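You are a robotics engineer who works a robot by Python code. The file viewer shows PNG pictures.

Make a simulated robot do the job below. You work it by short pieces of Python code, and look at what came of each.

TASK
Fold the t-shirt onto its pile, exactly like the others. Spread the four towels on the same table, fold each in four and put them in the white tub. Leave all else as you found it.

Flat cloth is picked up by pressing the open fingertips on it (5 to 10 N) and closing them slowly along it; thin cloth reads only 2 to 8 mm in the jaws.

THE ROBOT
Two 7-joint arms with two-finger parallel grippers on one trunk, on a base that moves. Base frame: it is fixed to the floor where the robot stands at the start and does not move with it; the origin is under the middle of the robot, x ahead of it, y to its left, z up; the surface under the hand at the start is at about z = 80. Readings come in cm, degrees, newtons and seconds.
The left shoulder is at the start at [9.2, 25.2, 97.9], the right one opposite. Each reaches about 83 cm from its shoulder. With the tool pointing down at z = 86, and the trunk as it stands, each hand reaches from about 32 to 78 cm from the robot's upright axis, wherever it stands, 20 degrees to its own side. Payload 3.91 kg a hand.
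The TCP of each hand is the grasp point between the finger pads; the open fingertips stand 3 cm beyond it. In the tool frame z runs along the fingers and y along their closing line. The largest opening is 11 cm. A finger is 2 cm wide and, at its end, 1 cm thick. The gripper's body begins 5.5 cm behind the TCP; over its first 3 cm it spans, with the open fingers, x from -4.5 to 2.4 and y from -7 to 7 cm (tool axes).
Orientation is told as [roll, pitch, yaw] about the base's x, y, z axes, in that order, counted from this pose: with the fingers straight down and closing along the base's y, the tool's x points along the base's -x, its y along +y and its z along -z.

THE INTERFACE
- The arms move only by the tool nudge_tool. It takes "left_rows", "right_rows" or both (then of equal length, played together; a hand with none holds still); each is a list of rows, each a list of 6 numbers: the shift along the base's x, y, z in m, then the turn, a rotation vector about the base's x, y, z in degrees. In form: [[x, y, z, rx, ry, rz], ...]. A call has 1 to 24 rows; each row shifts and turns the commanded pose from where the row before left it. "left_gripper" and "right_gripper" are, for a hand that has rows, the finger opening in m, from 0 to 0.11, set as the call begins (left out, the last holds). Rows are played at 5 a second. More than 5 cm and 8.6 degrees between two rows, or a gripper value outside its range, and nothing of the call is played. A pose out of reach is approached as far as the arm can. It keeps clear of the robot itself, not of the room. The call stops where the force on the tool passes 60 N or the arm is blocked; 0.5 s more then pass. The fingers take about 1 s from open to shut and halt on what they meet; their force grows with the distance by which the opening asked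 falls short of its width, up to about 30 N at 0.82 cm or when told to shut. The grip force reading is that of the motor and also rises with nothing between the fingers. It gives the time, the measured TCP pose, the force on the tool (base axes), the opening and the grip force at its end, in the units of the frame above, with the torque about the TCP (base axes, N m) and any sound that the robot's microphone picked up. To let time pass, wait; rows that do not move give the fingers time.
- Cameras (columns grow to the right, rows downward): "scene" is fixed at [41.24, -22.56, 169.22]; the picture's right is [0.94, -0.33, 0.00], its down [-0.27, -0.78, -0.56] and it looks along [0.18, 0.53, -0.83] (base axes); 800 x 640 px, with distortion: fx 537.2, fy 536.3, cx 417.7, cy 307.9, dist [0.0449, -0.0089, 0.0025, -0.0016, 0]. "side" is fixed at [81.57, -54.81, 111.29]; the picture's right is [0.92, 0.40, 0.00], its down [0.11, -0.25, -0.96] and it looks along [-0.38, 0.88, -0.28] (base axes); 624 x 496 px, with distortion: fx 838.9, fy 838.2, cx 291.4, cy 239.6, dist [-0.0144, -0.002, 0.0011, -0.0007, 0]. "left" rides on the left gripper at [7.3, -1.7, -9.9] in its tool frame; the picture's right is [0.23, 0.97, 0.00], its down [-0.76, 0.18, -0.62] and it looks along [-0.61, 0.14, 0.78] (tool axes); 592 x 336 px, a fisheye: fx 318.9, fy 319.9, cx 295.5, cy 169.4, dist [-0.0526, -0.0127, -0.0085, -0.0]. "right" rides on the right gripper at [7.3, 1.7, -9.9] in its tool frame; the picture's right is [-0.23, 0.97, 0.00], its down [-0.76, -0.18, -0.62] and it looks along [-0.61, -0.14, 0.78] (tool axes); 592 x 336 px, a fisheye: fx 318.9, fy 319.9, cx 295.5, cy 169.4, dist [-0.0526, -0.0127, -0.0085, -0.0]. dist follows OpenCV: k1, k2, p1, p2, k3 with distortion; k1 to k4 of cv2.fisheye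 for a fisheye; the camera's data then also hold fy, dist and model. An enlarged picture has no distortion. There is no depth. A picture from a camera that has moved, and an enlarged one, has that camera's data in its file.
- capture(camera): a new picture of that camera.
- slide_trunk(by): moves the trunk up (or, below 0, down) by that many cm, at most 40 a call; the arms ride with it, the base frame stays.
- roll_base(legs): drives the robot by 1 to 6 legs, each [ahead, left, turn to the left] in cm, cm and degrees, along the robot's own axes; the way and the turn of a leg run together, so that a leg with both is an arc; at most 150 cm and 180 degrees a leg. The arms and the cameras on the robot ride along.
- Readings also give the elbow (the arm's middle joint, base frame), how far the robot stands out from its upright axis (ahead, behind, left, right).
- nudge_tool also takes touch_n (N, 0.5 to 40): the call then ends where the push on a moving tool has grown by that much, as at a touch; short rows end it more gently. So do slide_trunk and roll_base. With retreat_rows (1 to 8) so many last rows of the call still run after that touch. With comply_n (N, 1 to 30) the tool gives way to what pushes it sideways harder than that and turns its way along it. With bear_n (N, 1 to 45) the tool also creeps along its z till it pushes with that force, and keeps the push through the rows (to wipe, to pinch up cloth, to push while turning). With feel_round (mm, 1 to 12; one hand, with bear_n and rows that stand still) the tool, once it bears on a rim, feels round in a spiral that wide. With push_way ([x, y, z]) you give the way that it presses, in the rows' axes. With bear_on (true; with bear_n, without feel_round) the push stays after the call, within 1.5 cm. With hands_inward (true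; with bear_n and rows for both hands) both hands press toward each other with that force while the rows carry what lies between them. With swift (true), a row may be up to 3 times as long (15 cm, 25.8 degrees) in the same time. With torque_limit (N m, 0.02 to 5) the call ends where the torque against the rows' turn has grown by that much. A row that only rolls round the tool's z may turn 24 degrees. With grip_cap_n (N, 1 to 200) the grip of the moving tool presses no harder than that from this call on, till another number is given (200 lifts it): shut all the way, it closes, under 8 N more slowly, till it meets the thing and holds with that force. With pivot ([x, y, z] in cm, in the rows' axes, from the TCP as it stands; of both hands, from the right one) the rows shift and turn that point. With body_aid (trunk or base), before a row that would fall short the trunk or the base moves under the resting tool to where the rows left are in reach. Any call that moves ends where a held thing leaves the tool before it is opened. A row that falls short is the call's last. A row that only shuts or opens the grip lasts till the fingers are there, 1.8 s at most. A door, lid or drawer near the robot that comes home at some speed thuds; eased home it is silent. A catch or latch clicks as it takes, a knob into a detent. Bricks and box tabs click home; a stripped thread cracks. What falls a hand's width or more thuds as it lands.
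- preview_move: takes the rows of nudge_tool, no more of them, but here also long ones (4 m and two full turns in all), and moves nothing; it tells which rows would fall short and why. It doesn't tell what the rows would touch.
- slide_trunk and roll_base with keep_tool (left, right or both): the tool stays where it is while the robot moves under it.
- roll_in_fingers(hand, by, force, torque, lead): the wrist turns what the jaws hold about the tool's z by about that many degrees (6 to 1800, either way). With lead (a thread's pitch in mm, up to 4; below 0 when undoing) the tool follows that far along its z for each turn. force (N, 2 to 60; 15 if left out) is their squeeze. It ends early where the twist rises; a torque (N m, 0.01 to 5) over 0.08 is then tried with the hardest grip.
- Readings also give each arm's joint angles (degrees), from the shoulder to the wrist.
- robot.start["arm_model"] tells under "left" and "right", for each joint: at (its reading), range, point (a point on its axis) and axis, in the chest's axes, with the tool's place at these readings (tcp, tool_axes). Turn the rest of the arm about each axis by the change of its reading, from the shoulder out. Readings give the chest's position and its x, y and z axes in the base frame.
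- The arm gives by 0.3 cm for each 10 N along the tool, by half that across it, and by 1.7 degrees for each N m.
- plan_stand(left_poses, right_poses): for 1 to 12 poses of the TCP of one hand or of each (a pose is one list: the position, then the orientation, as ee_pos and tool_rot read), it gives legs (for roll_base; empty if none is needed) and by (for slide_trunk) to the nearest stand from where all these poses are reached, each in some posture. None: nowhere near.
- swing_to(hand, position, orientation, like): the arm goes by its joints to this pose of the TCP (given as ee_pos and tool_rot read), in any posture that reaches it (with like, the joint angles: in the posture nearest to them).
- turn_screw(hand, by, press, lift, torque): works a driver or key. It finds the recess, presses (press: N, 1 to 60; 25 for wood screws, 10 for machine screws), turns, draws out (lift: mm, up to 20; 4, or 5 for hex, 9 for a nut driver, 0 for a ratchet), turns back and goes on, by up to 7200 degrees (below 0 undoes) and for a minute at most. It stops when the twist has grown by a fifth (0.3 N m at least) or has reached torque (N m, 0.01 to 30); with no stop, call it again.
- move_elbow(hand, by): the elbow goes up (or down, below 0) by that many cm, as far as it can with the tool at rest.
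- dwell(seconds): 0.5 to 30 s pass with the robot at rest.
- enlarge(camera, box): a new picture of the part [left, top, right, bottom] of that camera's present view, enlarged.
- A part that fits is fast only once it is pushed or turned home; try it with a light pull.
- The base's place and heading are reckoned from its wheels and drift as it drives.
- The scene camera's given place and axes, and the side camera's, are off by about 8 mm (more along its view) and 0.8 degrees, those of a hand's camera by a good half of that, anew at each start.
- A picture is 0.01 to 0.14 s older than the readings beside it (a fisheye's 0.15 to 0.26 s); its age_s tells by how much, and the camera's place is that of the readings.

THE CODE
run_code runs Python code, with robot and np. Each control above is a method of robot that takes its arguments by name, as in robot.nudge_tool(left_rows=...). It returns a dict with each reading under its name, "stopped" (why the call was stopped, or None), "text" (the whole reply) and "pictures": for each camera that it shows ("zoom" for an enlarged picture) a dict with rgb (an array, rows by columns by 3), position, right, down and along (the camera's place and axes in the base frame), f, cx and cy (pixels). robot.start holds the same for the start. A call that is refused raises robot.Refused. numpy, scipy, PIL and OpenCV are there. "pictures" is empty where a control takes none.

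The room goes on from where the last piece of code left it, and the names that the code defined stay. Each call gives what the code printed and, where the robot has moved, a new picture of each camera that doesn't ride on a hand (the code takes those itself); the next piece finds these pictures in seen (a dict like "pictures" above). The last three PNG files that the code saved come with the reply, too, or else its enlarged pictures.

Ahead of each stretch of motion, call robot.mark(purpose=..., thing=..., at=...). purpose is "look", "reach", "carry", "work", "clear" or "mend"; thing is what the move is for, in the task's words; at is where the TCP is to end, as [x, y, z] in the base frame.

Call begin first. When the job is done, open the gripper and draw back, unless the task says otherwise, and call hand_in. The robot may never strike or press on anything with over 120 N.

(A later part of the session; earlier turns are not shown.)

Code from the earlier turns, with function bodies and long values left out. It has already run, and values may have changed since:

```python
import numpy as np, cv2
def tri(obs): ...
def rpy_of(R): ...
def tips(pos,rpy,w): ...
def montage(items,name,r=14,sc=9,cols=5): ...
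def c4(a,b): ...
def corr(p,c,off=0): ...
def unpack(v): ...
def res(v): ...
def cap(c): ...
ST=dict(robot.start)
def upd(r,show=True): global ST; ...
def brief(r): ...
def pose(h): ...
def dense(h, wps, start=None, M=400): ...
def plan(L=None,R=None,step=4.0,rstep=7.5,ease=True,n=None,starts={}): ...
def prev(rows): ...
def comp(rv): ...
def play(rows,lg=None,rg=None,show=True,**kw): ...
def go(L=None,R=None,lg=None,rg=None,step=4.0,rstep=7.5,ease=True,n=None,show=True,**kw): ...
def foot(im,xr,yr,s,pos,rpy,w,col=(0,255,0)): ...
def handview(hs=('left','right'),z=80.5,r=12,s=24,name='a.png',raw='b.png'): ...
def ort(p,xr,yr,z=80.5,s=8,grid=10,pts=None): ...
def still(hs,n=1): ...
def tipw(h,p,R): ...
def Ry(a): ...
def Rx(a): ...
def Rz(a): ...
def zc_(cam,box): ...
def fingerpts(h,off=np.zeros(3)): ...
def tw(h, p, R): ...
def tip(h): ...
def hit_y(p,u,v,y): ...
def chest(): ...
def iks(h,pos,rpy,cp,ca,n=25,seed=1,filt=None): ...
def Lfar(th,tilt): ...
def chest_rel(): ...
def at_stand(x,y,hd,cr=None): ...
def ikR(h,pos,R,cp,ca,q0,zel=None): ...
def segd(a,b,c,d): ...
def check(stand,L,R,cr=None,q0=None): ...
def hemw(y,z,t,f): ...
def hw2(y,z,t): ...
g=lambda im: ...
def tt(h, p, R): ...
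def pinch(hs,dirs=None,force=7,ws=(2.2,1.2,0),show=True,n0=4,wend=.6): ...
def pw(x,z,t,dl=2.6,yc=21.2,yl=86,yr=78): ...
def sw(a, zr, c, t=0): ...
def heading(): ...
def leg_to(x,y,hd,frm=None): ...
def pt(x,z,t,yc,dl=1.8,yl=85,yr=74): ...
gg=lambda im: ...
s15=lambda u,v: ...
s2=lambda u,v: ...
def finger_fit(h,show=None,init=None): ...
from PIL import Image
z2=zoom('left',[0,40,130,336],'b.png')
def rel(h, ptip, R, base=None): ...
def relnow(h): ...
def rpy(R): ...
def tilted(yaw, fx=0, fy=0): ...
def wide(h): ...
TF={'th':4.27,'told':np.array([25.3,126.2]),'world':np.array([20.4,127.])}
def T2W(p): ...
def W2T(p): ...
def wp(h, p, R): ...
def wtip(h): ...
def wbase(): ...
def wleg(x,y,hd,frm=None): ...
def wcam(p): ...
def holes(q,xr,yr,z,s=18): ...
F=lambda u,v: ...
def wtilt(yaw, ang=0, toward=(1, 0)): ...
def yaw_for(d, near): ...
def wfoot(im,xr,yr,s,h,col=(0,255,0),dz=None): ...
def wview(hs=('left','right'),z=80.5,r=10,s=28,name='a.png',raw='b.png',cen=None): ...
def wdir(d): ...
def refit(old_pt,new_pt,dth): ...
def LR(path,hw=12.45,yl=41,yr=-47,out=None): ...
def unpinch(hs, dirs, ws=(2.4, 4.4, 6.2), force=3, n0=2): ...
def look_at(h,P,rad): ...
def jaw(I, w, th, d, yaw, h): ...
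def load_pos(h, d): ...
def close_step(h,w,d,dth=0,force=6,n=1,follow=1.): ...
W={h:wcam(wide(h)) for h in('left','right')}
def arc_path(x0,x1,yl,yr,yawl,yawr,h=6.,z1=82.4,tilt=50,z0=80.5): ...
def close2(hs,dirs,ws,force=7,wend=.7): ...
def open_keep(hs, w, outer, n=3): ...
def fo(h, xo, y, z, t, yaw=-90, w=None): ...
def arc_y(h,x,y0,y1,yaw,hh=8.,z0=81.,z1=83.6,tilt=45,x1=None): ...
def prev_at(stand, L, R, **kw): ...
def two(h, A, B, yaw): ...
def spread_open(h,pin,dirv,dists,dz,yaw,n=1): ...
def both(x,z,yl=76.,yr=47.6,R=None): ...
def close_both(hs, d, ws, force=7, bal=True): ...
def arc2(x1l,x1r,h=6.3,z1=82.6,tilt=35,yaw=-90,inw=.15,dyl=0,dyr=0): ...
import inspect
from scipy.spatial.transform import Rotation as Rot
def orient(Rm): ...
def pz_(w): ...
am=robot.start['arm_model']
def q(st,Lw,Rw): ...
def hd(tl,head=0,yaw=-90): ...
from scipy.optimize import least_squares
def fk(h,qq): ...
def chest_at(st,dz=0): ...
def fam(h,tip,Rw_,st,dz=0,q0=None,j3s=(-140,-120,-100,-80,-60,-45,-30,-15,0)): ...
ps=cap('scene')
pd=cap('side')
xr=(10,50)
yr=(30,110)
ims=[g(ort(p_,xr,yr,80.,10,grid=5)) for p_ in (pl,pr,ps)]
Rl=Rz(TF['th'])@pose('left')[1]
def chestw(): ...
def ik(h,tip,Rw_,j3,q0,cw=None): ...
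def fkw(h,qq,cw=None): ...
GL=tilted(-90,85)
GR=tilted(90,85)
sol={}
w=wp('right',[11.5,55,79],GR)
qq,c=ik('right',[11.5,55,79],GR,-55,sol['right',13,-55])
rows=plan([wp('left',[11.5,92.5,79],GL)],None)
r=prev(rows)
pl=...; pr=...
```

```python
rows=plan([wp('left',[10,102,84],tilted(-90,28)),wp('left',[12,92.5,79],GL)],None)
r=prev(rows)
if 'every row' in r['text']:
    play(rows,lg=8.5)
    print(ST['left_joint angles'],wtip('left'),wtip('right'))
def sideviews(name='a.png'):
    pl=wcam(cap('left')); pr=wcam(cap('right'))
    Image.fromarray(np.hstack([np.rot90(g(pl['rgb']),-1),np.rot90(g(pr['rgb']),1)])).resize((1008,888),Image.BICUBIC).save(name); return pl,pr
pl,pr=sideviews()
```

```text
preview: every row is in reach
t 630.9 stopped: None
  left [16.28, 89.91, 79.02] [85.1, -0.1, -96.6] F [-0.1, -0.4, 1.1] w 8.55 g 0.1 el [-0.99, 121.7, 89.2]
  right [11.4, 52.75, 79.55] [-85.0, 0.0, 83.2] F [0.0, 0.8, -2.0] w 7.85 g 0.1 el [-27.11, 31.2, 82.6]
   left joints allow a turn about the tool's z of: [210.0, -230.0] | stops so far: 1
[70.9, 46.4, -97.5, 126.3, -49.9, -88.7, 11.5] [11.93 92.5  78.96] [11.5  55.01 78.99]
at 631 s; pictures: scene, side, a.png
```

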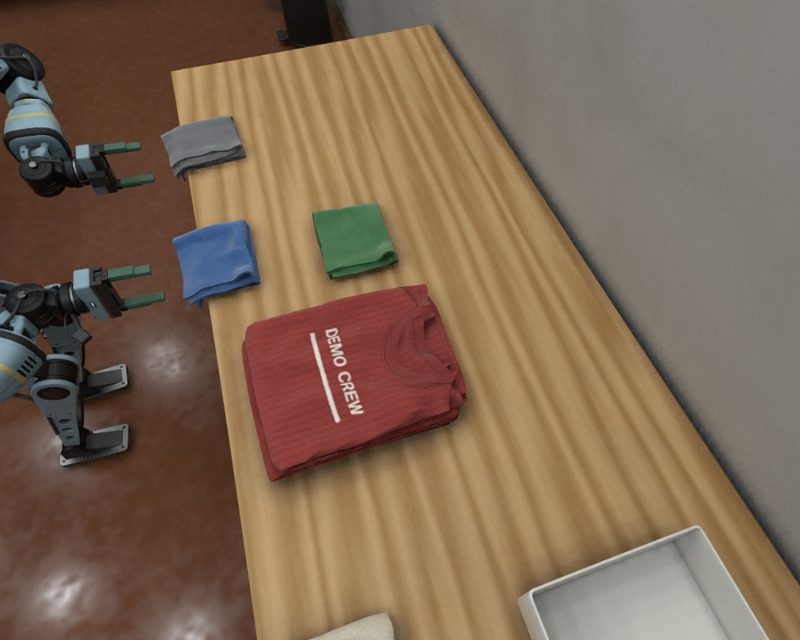

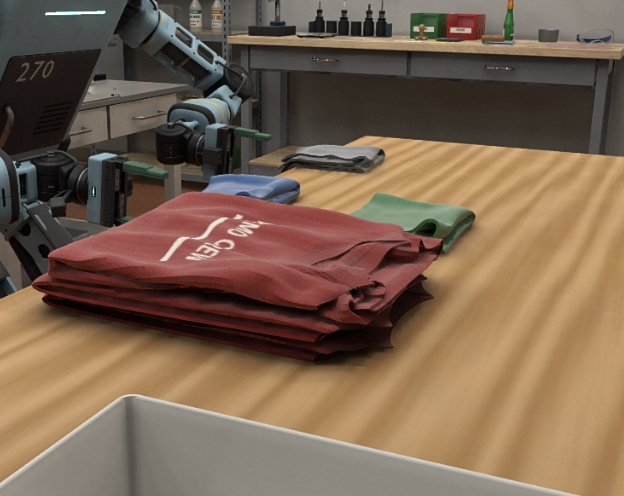

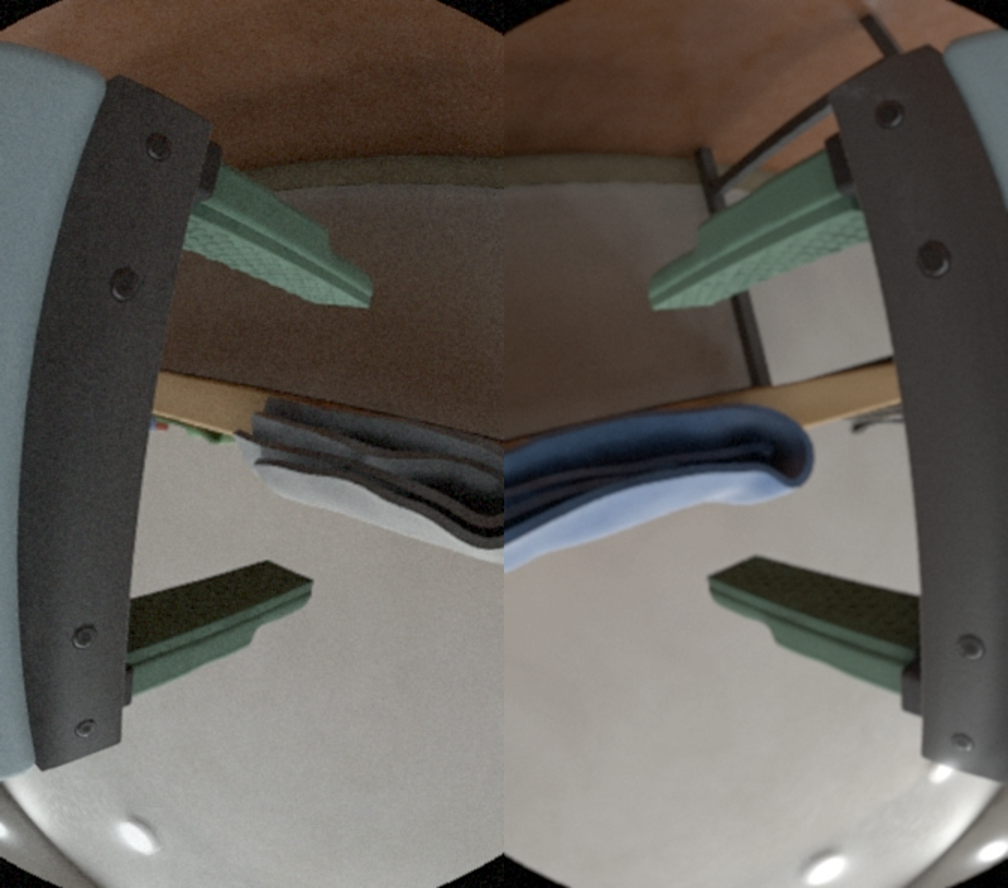

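```python
import cv2
def prj(p,X):
    d=np.asarray(X,float)-np.asarray(p['position']); x=d@np.asarray(p['right']); y=d@np.asarray(p['down']); z=d@np.asarray(p['along'])
    k=p.get('dist'); fy=p.get('fy',p['f'])
    if k is not None and len(k)==4:
        rr=np.hypot(x,y); th=np.arctan2(rr,z); td=th*(1+k[0]*th**2+k[1]*th**4+k[2]*th**6+k[3]*th**8); s=td/np.maximum(rr,1e-9)
        u=p['f']*x*s+p['cx']; v=fy*y*s+p['cy']; bad=th>1.35
    else:
        a=x/z;b=y/z; bad=z<=0
        if k is not None and len(k)==5:
            r2=a*a+b*b; m=1+k[0]*r2+k[1]*r2*r2+k[4]*r2**3; a,b=a*m+2*k[2]*a*b+k[3]*(r2+2*a*a),b*m+k[2]*(r2+2*b*b)+2*k[3]*a*b
        u=p['f']*a+p['cx']; v=fy*b+p['cy']
    return np.where(bad,-1,u),np.where(bad,-1,v)
def ortx(p,x,yr,zr,s=25,grid=2):
    ys=yr[1]-np.arange(int((yr[1]-yr[0])*s))/s; zs=zr[1]-np.arange(int((zr[1]-zr[0])*s))/s
    Y,Z=np.meshgrid(ys,zs); u,v=prj(p,np.stack([np.full_like(Y,x),Y,Z],-1))
    im=np.ascontiguousarray(g(cv2.remap(p['rgb'],u.astype('f4'),v.astype('f4'),cv2.INTER_CUBIC)))
    for y in range(int(np.ceil(yr[0]/grid))*grid,int(yr[1])+1,grid):
        c=int((yr[1]-y)*s); im[::4,min(c,im.shape[1]-1)]=(0,255,255); cv2.putText(im,str(y),(c+2,12),0,.4,(0,255,255))
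    for z in range(int(np.ceil(zr[0]/grid))*grid,int(zr[1])+1,grid):
        c=int((zr[1]-z)*s); im[min(c,im.shape[0]-1),::4]=(0,255,255); cv2.putText(im,str(z),(2,c-2),0,.4,(0,255,255))
    return im
a=np.hstack([ortx(pl,17,(80,104),(72,88)),ortx(pr,17,(44,68),(72,88))])
b=np.hstack([ortx(pl,20.5,(80,104),(72,88)),ortx(pr,20.5,(44,68),(72,88))])
Image.fromarray(np.vstack([a,b])).save('a.png'); print(pl['position'],pr['position'])
```

```text
[-0.62 99.95 78.28] [-0.58 47.75 78.7 ]
at 631 s; pictures: a.png
```

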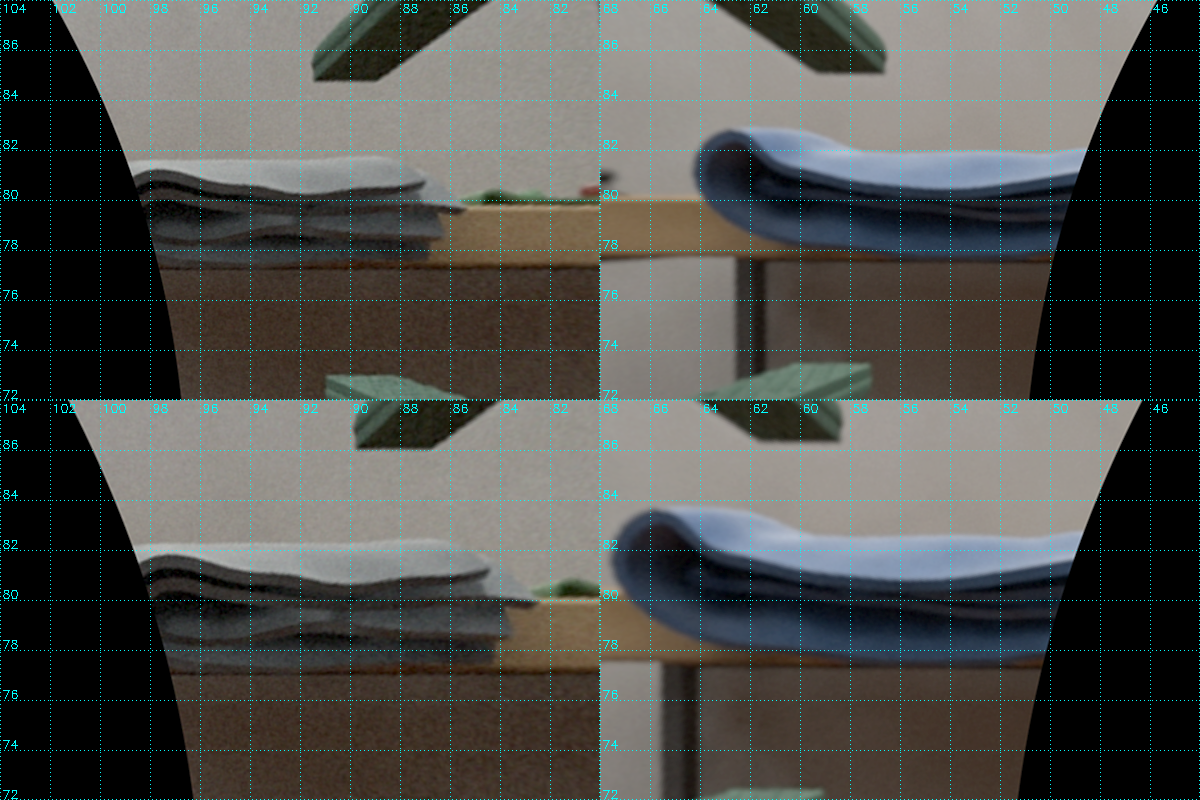

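```python
def fingers(h,w=None):
    w=ST[h+'_grip_width'] if w is None else w; Rw_=Rz(TF['th'])@pose(h)[1]; t=wtip(h); out=[]
    for s in(1,-1):
        for yy in (w/2,w/2+1):
            out+= [t+s*yy*Rw_[:,1]+a*Rw_[:,0] for a in(-1,1)]
    return np.array(out)
ims=[]
for h,box in(('left',[90,105,250,205]),('right',[100,215,260,315])):
    z=zc_('scene',box); im=np.ascontiguousarray(g(z['rgb']))
    u,v=prj(z,fingers(h))
    for a,b in zip(u,v): cv2.circle(im,(int(a),int(b)),2,(255,0,0),-1)
    u,v=prj(z,np.array([[20.5,y,80] for y in range(40,110,3)]))
    for a,b in zip(u,v): cv2.circle(im,(int(a),int(b)),2,(0,255,255),-1)
    ims.append(im)
Image.fromarray(np.vstack(ims)).save('a.png')
```

```text
at 631 s; pictures: a.png
```

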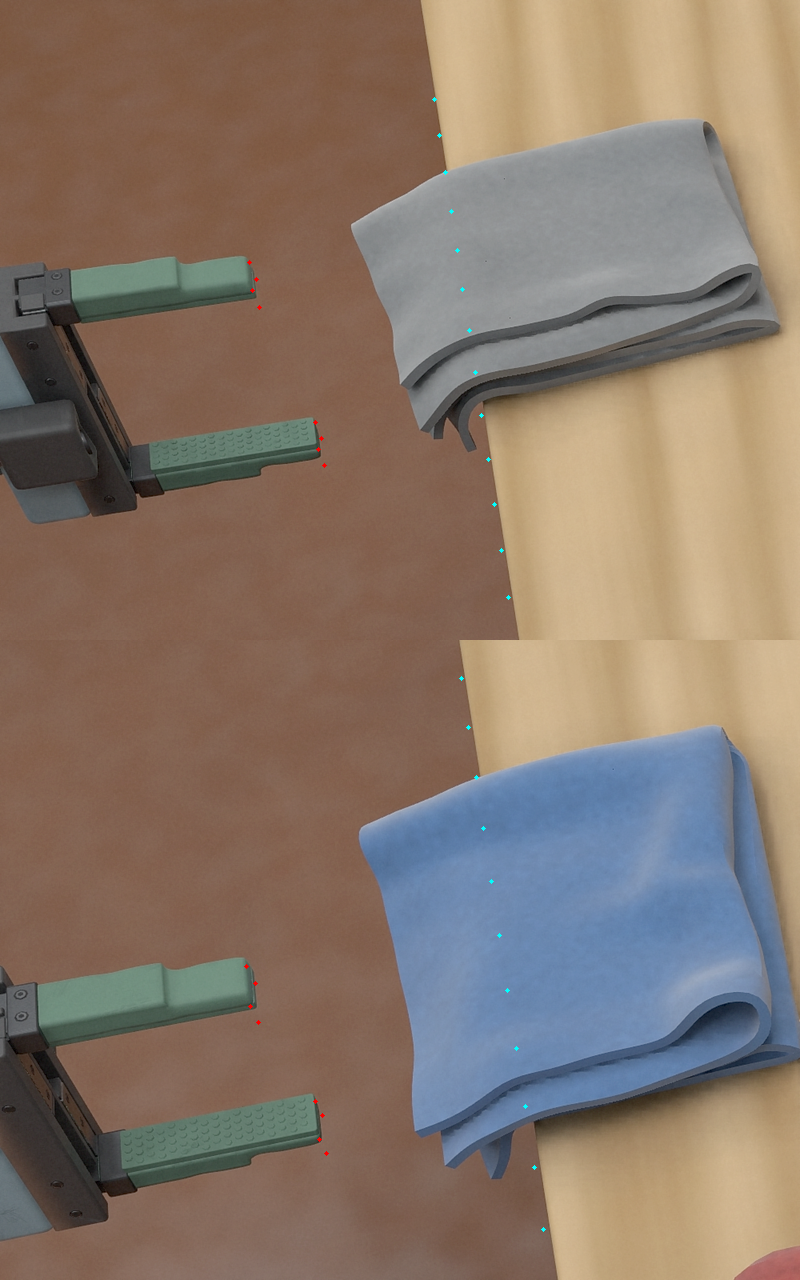

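```python
def lowp(h,x,y,z,t,gap):
    R_=tilted(-90 if h=='left' else 90,t); yv=R_[:,1]*np.sign(R_[2,1]); return wp(h,np.array([x,y,z])+yv*gap/2,R_)
path1=[(16.5,75.9,95),(20.0,76.2,98)]
path2=[(20.0,77.3,98),(19.3,78.3,97),(18.7,79.3,95),(18.8,79.8,92),(20.0,79.85,90)]
Y={'left':92.5,'right':54.8}
W1={h:[lowp(h,x,Y[h],z,t,7) for x,z,t in path1] for h in Y}; W2={h:[lowp(h,x,Y[h],z,t,7) for x,z,t in path2] for h in Y}
r=prev(plan(W1['left']+W2['left'],W1['right']+W2['right']))
if 'every row' in r['text']:
    robot.mark(purpose="reach",thing="grey towel and blue towel",at=W2['left'][-1][0].tolist())
    go(W1['left'],W1['right'],lg=7,rg=7,step=2)
    go(W2['left'],W2['right'],step=.9)
    print(wtip('left'),wtip('right'))
def sideviews(name='a.png',hs=('left','right')):
    P={h:wcam(cap(h)) for h in hs}
    im=np.hstack([np.rot90(g(P[h]['rgb']),1 if h=='left' else -1) for h in hs[::-1]])
    Image.fromarray(im).resize((504*len(hs),888),Image.BICUBIC).save(name); return P
P=sideviews()
ims=[g(zc_('scene',box)['rgb']) for box in([110,105,270,205],[120,215,280,315])]
Image.fromarray(np.vstack(ims)).save('b.png')
```

```text
preview: every row is in reach
t 632.5 stopped: None
  left [23.85, 89.01, 79.04] [97.9, 0.3, -97.0] F [-0.4, 0.0, 1.0] w 6.95 g 0.0 el [1.2, 119.31, 89.0]
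  right [19.36, 51.57, 79.55] [-97.9, 0.0, 83.0] F [-0.3, 1.0, -1.7] w 6.95 g 0.0 el [-22.61, 33.99, 80.81]
   left joints allow a turn about the tool's z of: [220.0, -160.0] | right joints allow a turn about the tool's z of: [170.0, -190.0] | stops so far: 1
t 634.5 stopped: None
  left [24.35, 88.98, 83.22] [89.8, 0.0, -96.9] F [-0.2, -0.1, 1.4] w 6.95 g 0.0 el [2.1, 120.81, 91.62]
  right [19.8, 51.47, 83.67] [-90.1, 0.2, 83.5] F [-0.4, 0.8, -1.7] w 6.97 g 0.1 el [-21.2, 32.1, 82.49]
   left joints allow a turn about the tool's z of: [220.0, -240.0] | right joints allow a turn about the tool's z of: [200.0, -220.0] | stops so far: 1
[20.06 92.52 83.41] [20.   54.76 83.38]
at 634 s; pictures: scene, side, a.png, b.png
```

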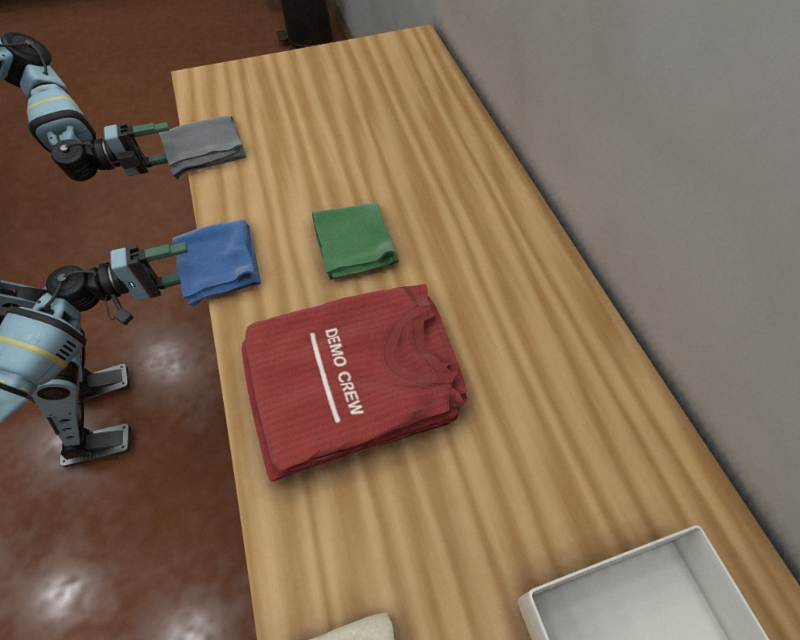

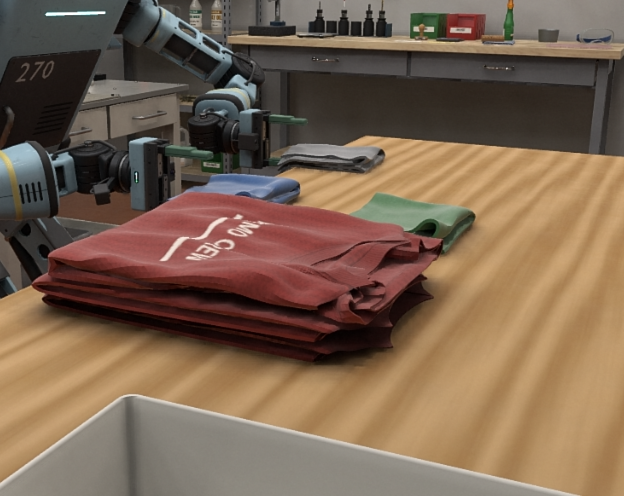

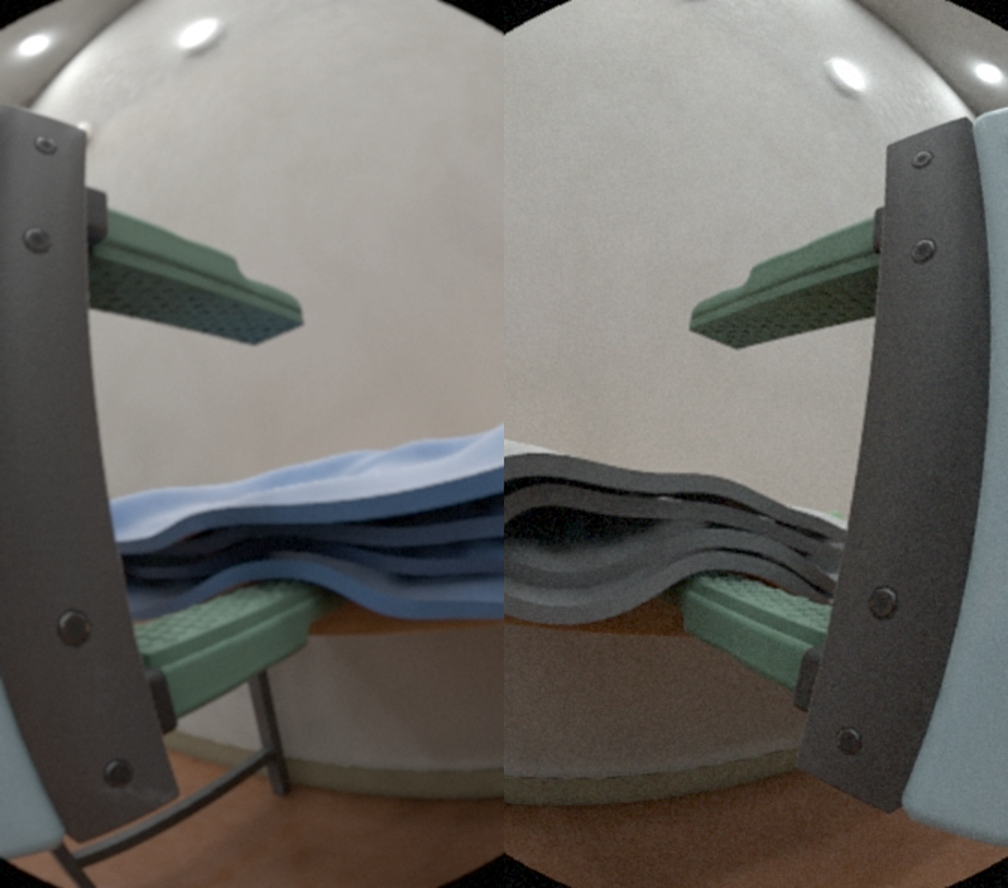

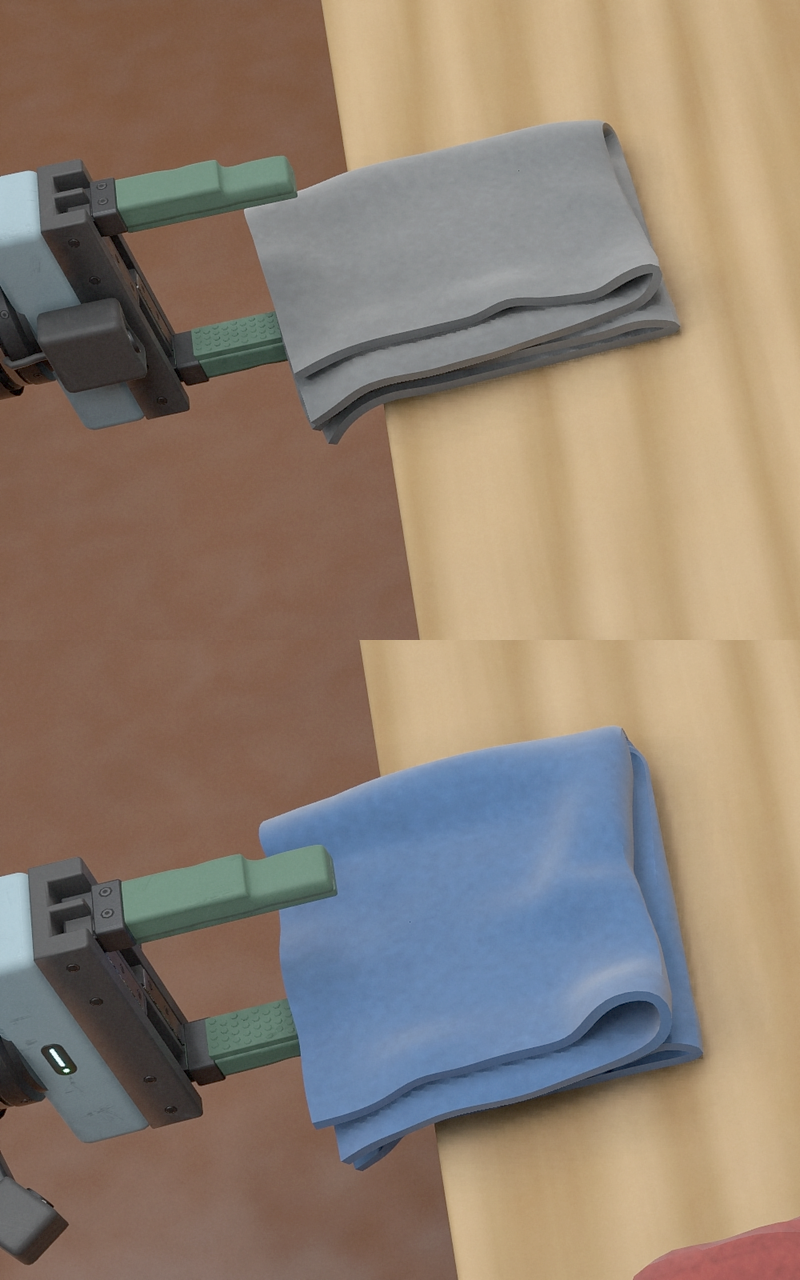

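```python
robot.mark(purpose="carry",thing="grey towel and blue towel",at=W2T(np.array([68,-40,85.])).tolist())
d=np.array([[0,0,-.013,0,0,0],[0,0,-.009,0,0,0],[0,0,-.003,0,0,0],[0]*6,[0]*6])
play({'left':d,'right':d},lg=0,rg=0)
P=sideviews()
ims=[g(zc_('scene',box)['rgb']) for box in([110,105,270,205],[120,215,280,315])]
Image.fromarray(np.vstack(ims)).save('b.png')
print(wtip('left'),wtip('right'))
lift=[(20.6,85,76),(22.5,90,52),(24,95,32),(23.5,101,20),(21,107.5,15)]
Lw=[wp('left',[x,92.5,z],tilted(-90,t)) for x,z,t in lift]; Rw=[wp('right',[x,54.8,z],tilted(90,t)) for x,z,t in lift]
r=prev(plan(Lw,Rw))
```

```text
t 635.5 stopped: None
  left [24.33, 88.98, 80.65] [89.9, -0.1, -96.9] F [0.0, -0.1, 1.6] w 0.99 g 30.2 el [1.61, 120.3, 90.41]
  right [19.75, 51.48, 81.13] [-90.3, -0.2, 83.4] F [-0.3, 0.9, -0.8] w 0.99 g 29.7 el [-21.88, 32.92, 81.8]
   left joints allow a turn about the tool's z of: [220.0, -240.0] | right joints allow a turn about the tool's z of: [210.0, -220.0] | stops so far: 1
[20.04 92.52 80.84] [19.95 54.75 80.85]
preview: every row is in reach
at 636 s; pictures: scene, side, a.png, b.png
```

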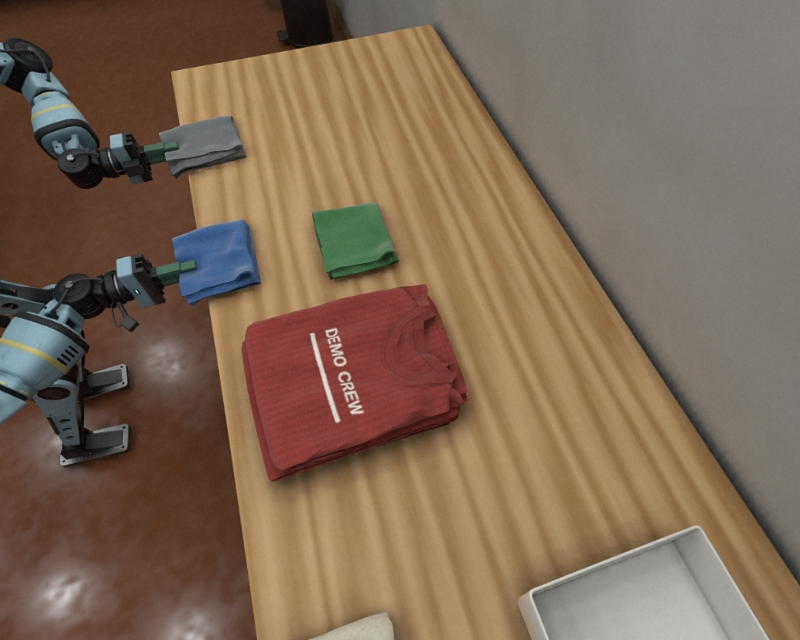

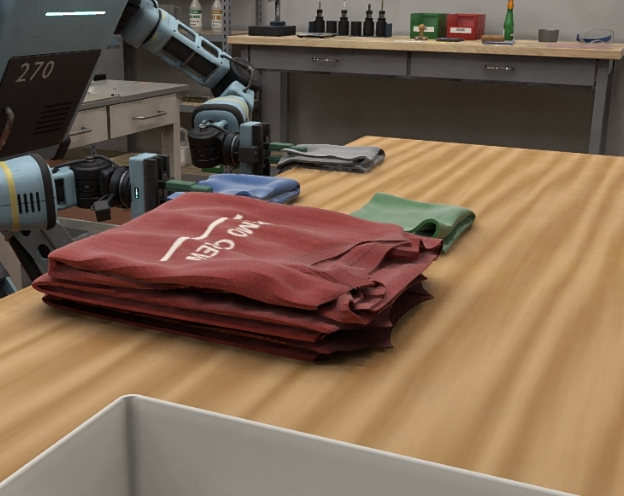

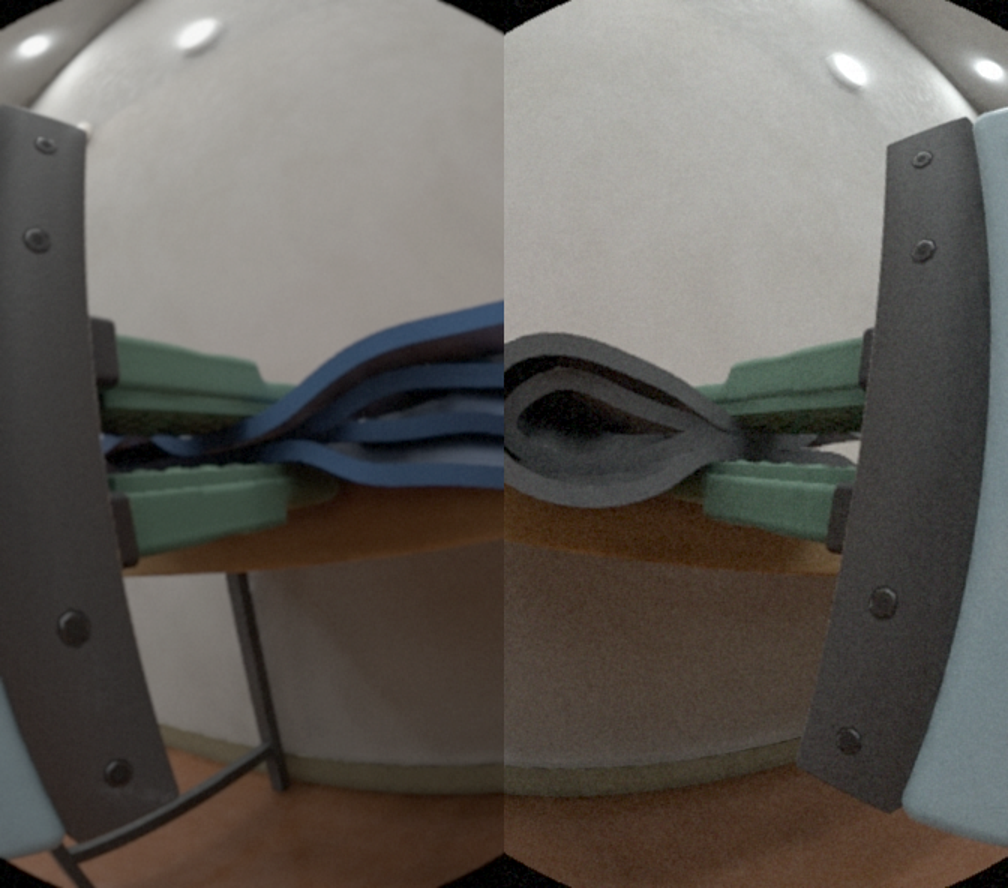

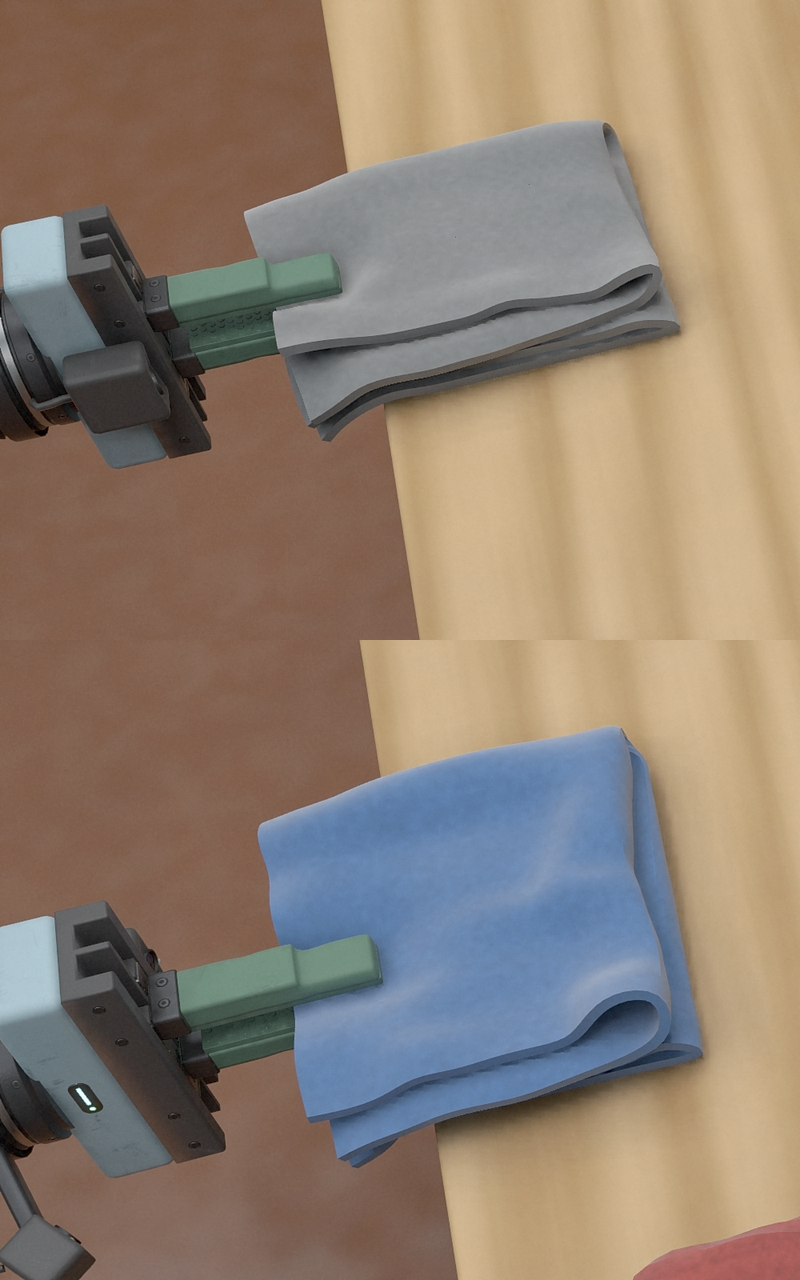

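```python
lift=[(20.6,85,76),(22.5,90,54),(24.5,95,38),(25.5,101,28),(26,107.5,25)]
Ly=[92.5,92.5,92.5,91,88]; Ry=[54.8,54.8,54.8,56.5,60]
Lw=[wp('left',[x,y,z],tilted(-90,t)) for (x,z,t),y in zip(lift,Ly)]; Rw=[wp('right',[x,y,z],tilted(90,t)) for (x,z,t),y in zip(lift,Ry)]
rows=plan(Lw,Rw,step=2.4,rstep=6)
r=prev(rows)
if 'every row' in r['text']:
    play(rows)
    print(wtip('left'),wtip('right'),ST['left_joint angles'],ST['right_joint angles'])
    Image.fromarray(np.hstack([g(cap(h)['rgb'][::-1,::-1]) for h in('left','right')])).save('a.png')
    Image.fromarray(g(zc_('side',[150,0,400,200])['rgb'])).save('b.png')
    Image.fromarray(g(zc_('scene',[60,0,340,220])['rgb'])).save('c.png')
```

```text
preview: every row is in reach
t 639.4 stopped: None
  left [31.39, 83.53, 110.08] [25.3, 0.2, -96.6] F [0.0, -0.2, 0.2] w 0.99 g 30.0 el [12.21, 109.9, 113.9]
  right [28.18, 55.75, 110.55] [-24.9, -0.1, 83.1] F [0.0, 0.7, -0.6] w 0.99 g 29.9 el [3.1, 37.59, 110.6]
   left joints allow a turn about the tool's z of: [140.0, -210.0] | right joints allow a turn about the tool's z of: [210.0, -130.0] | stops so far: 1
[ 25.98  87.96 107.57] [ 26.07  59.99 107.53] [128.8, 26.3, -68.5, 88.0, 73.2, -103.3, -31.9] [121.8, 22.1, -56.2, 85.4, 64.7, -110.0, -39.0]
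at 641 s; pictures: scene, side, a.png, b.png, c.png
```

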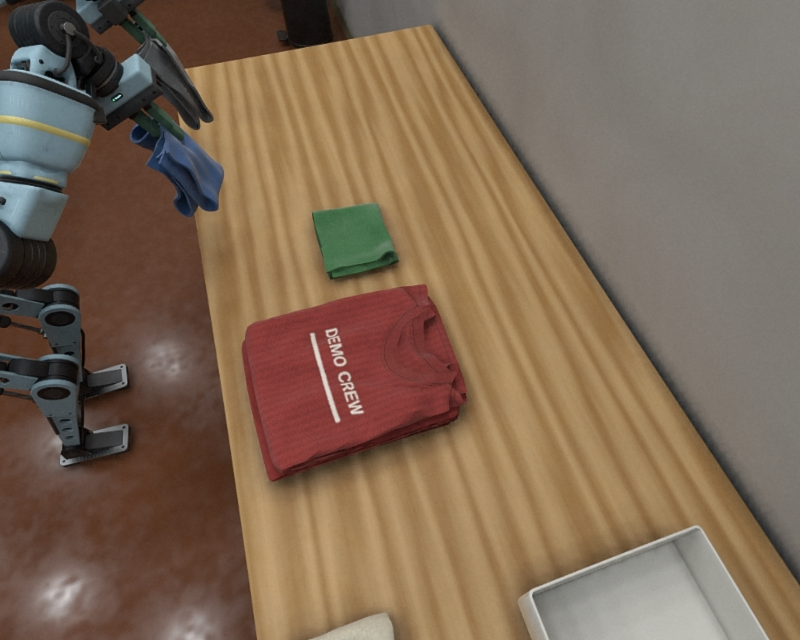

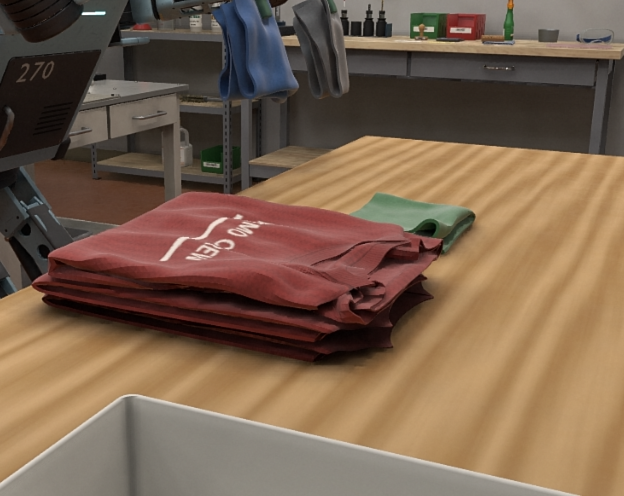

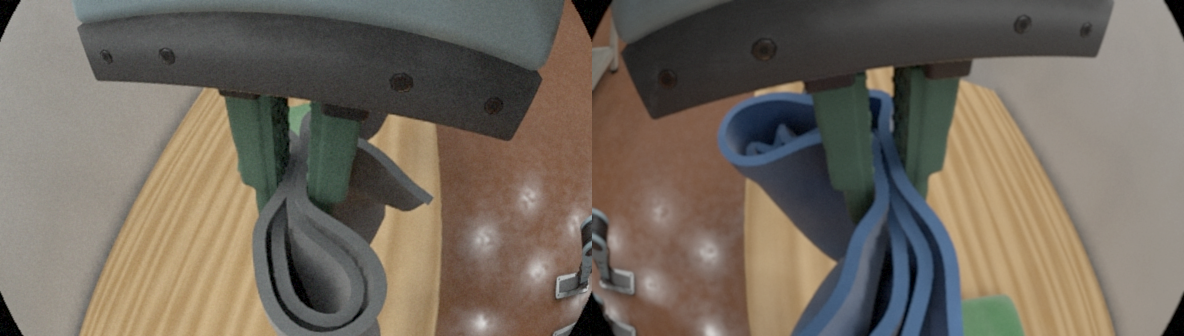

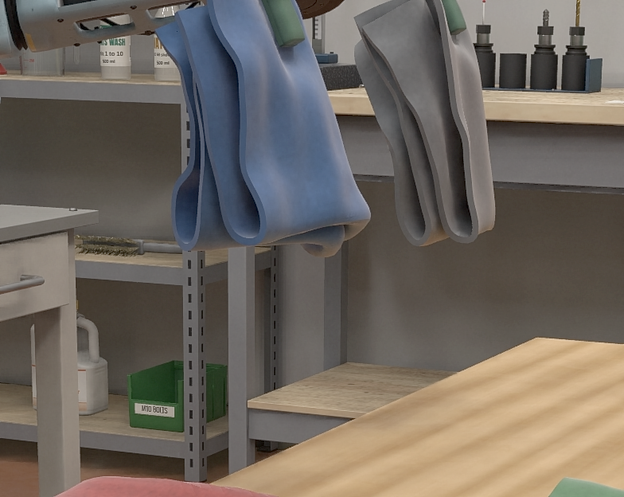

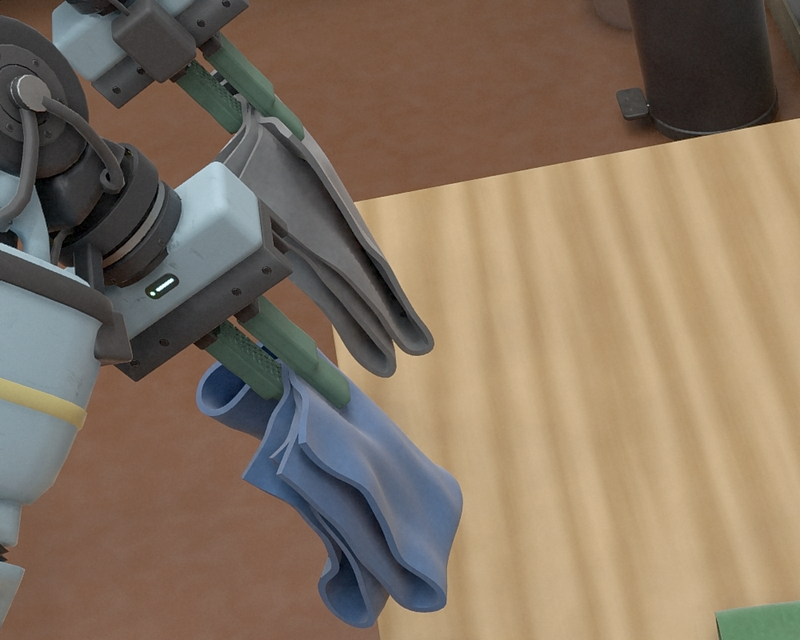

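```python
pd=cap('side'); ps=cap('scene')
print('grey bottom',tri([(pd,325,98),(ps,200,128)]) if False else '')
def hit_plane(p,u,v,ax,val):
    d=np.array(p['along'])+np.array(p['right'])*(u-p['cx'])/p['f']+np.array(p['down'])*(v-p['cy'])/p.get('fy',p['f']); o=np.array(p['position']); return o+d*(val-o[ax])/d[ax]
print(hit_plane(pd,322,99,1,81).round(1),hit_plane(pd,250,99,1,52).round(1),hit_plane(pd,283,103,1,67).round(1))
ims=[]
for nm in ('W','Q6','Q7','Q5'):
    p_=globals()[nm]['right']; ims.append(g(ort(p_,(50,90),(-66,-14),90.,8,grid=5)))
ims.append(g(ort(ps,(50,90),(-66,-14),90.,8,grid=5))); ims.append(g(ort(ps,(50,90),(-66,-14),80.4,8,grid=5)))
Image.fromarray(np.vstack([np.hstack(ims[:3]),np.hstack(ims[3:])])).save('a.png')
cp,Cw=chestw(); print(wbase(),cp,[ (Cw@np.array(am[h]['point'][1])+cp).round(1) for h in('left','right')])
m=am['left']; print(np.linalg.norm(np.array(m['point'][3])-m['point'][1]),np.linalg.norm(np.array(m['point'][5])-m['point'][3]),np.linalg.norm(np.array(m['point'][5])-m['tcp']))
```

```text
grey bottom 
[27.9 81.  93.6] [28.6 52.  96.7] [26.9 67.  94.4]
[-36.62  75.36  -1.28] [-30.61  75.17 109.46] [array([-28.3, 100.3, 108.4]), array([-29.5,  49.9, 108.4])]
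33.41392823359744 30.865530936628968 18.994217541136038
at 641 s; pictures: a.png
```

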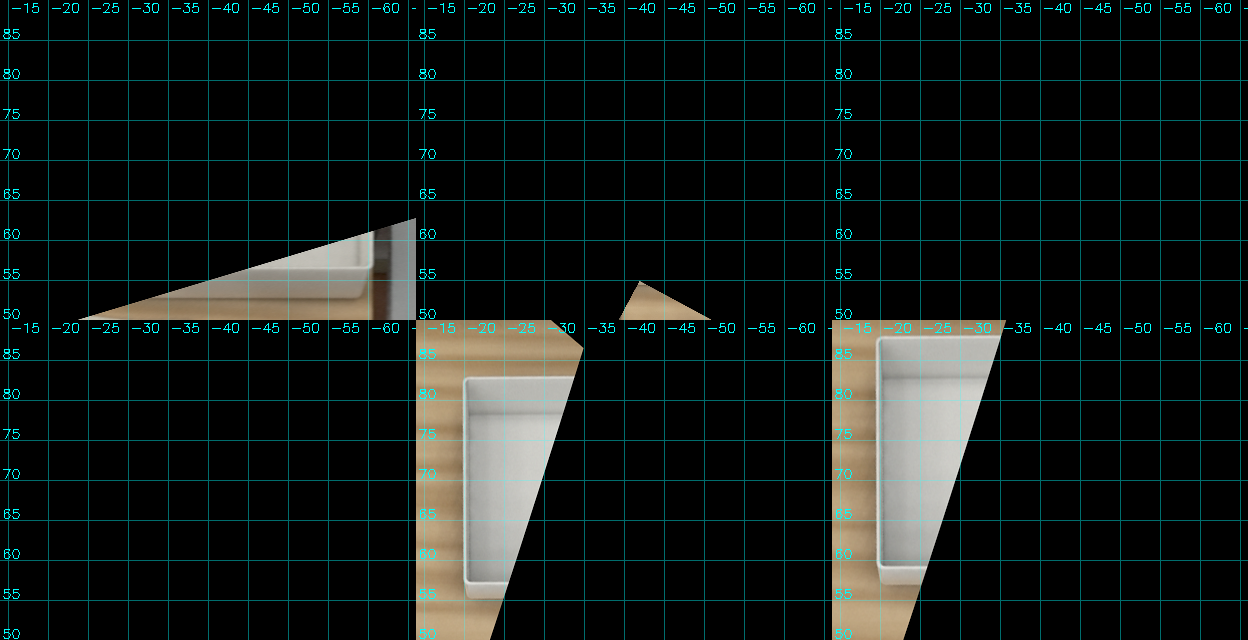

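```python
pg=[(76.5,103,28),(77.5,95,28),(75.5,93,30),(71.5,90.3,30),(67.8,86.8,26),(67.2,84.5,20),(67.3,82.8,17)]
pb=[(76,103,28),(77,93,28),(75,91,30),(71.5,88.3,30),(69,85.5,26),(68.8,84,22),(69,82.8,20)]
def lay(h,pth,y): return [wp(h,[x,y,z],tilted(-90 if h=='left' else 90,t)) for x,z,t in pth]
for st in [(2,-36,0),(-2,-36,0),(2,-36,-4),(5,-36,0)]:
    print(st,q(st,lay('left',pg,-30.5),lay('right',pb,-49.9)))
print(wleg(2,-36,-3))
```

```text
(2, -36, 0) OK
(-2, -36, 0) left hrow 5: the arm is stretched; short by 1.3 cm and 0.0 
(2, -36, -4) OK
(5, -36, 0) OK
[42.75170839946764, -109.84150583298324, -1.7199999999999998]
at 641 s; pictures: scene, side
```

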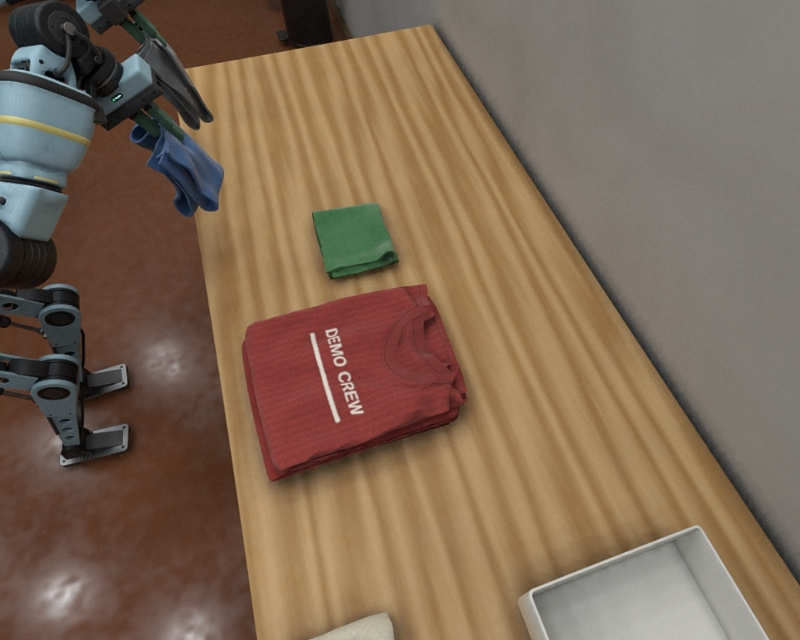

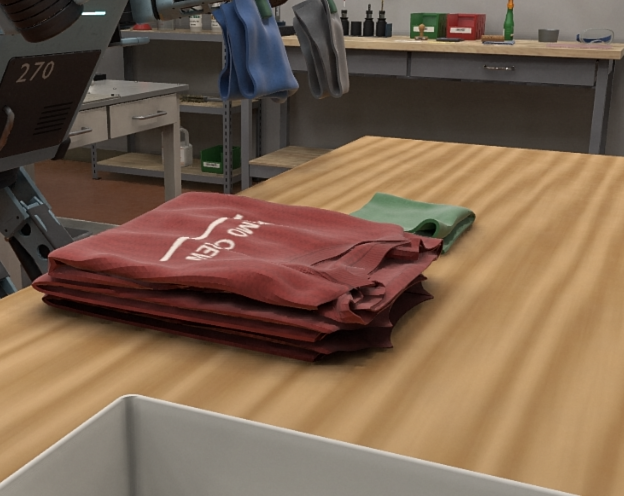

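```python
Xc=np.array([81.57,-54.81,111.29]); found=[]
for k,v in list(globals().items()):
    items=[]
    if isinstance(v,dict) and 'rgb' in v: items=[(k,v)]
    elif isinstance(v,dict) and v and all(isinstance(x,dict) and 'rgb' in x for x in v.values()): items=[(k+'.'+str(a),b) for a,b in v.items()]
    for nm,p_ in items:
        if np.linalg.norm(np.array(p_['position'])-Xc)<5: continue
        for X_ in (Xc,np.array([81.57,-54.81,95]),np.array([90,-62,90])):
            u,v_=prj(p_,X_[None]); H,Wd=p_['rgb'].shape[:2]
            if 0<=u[0]<Wd and 0<=v_[0]<H: found.append((nm,X_.tolist(),int(u[0]),int(v_[0]),np.round(p_['position']).tolist()))
for k,p_ in robot.start['pictures'].items():
    u,v_=prj(p_,Xc[None]); print(k,u,v_)
for f_ in found: print(f_)
```

```text
scene [1135.52] [1001.49]
right [75.56] [367.08]
left [-1.] [-1.]
code214:9: RuntimeWarning: invalid value encountered in divide
  a=x/z;b=y/z; bad=z<=0
side [-1.] [-1.]
('z2', [81.57, -54.81, 111.29], 187, 367, [57.0, 13.0, 130.0])
('z2', [81.57, -54.81, 95.0], 199, 329, [57.0, 13.0, 130.0])
('z2', [90, -62, 90], 211, 330, [57.0, 13.0, 130.0])
('cams.R', [81.57, -54.81, 95.0], 89, 309, [36.0, 3.0, 116.0])
('cams.R', [90, -62, 90], 97, 307, [36.0, 3.0, 116.0])
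('P.left', [81.57, -54.81, 111.29], 289, 313, [8.0, 100.0, 79.0])
('P.left', [81.57, -54.81, 95.0], 259, 310, [8.0, 100.0, 79.0])
('P.left', [90, -62, 90], 249, 301, [8.0, 100.0, 79.0])
('pl', [81.57, -54.81, 111.29], 302, 308, [-1.0, 100.0, 78.0])
('pl', [81.57, -54.81, 95.0], 273, 303, [-1.0, 100.0, 78.0])
('pl', [90, -62, 90], 264, 294, [-1.0, 100.0, 78.0])
('W.left', [81.57, -54.81, 111.29], 240, 390, [23.0, -31.0, 129.0])
('W.left', [81.57, -54.81, 95.0], 251, 349, [23.0, -31.0, 129.0])
('W.left', [90, -62, 90], 244, 350, [23.0, -31.0, 129.0])
at 641 s; pictures: none, as the robot has not moved
```

```python
ims=[]
for p_ in (z2,W['left']):
    im=np.ascontiguousarray(g(p_['rgb'])); u,v_=prj(p_,Xc[None]); cv2.circle(im,(int(u[0]),int(v_[0])),14,(255,0,0),1); ims.append(im); print(im.shape)
Hh=max(i.shape[0] for i in ims)
Image.fromarray(np.hstack([np.pad(i,((0,Hh-i.shape[0]),(0,0),(0,0))) for i in ims])).save('a.png')
```

```text
(592, 592, 3)
(592, 592, 3)
at 641 s; pictures: a.png
```

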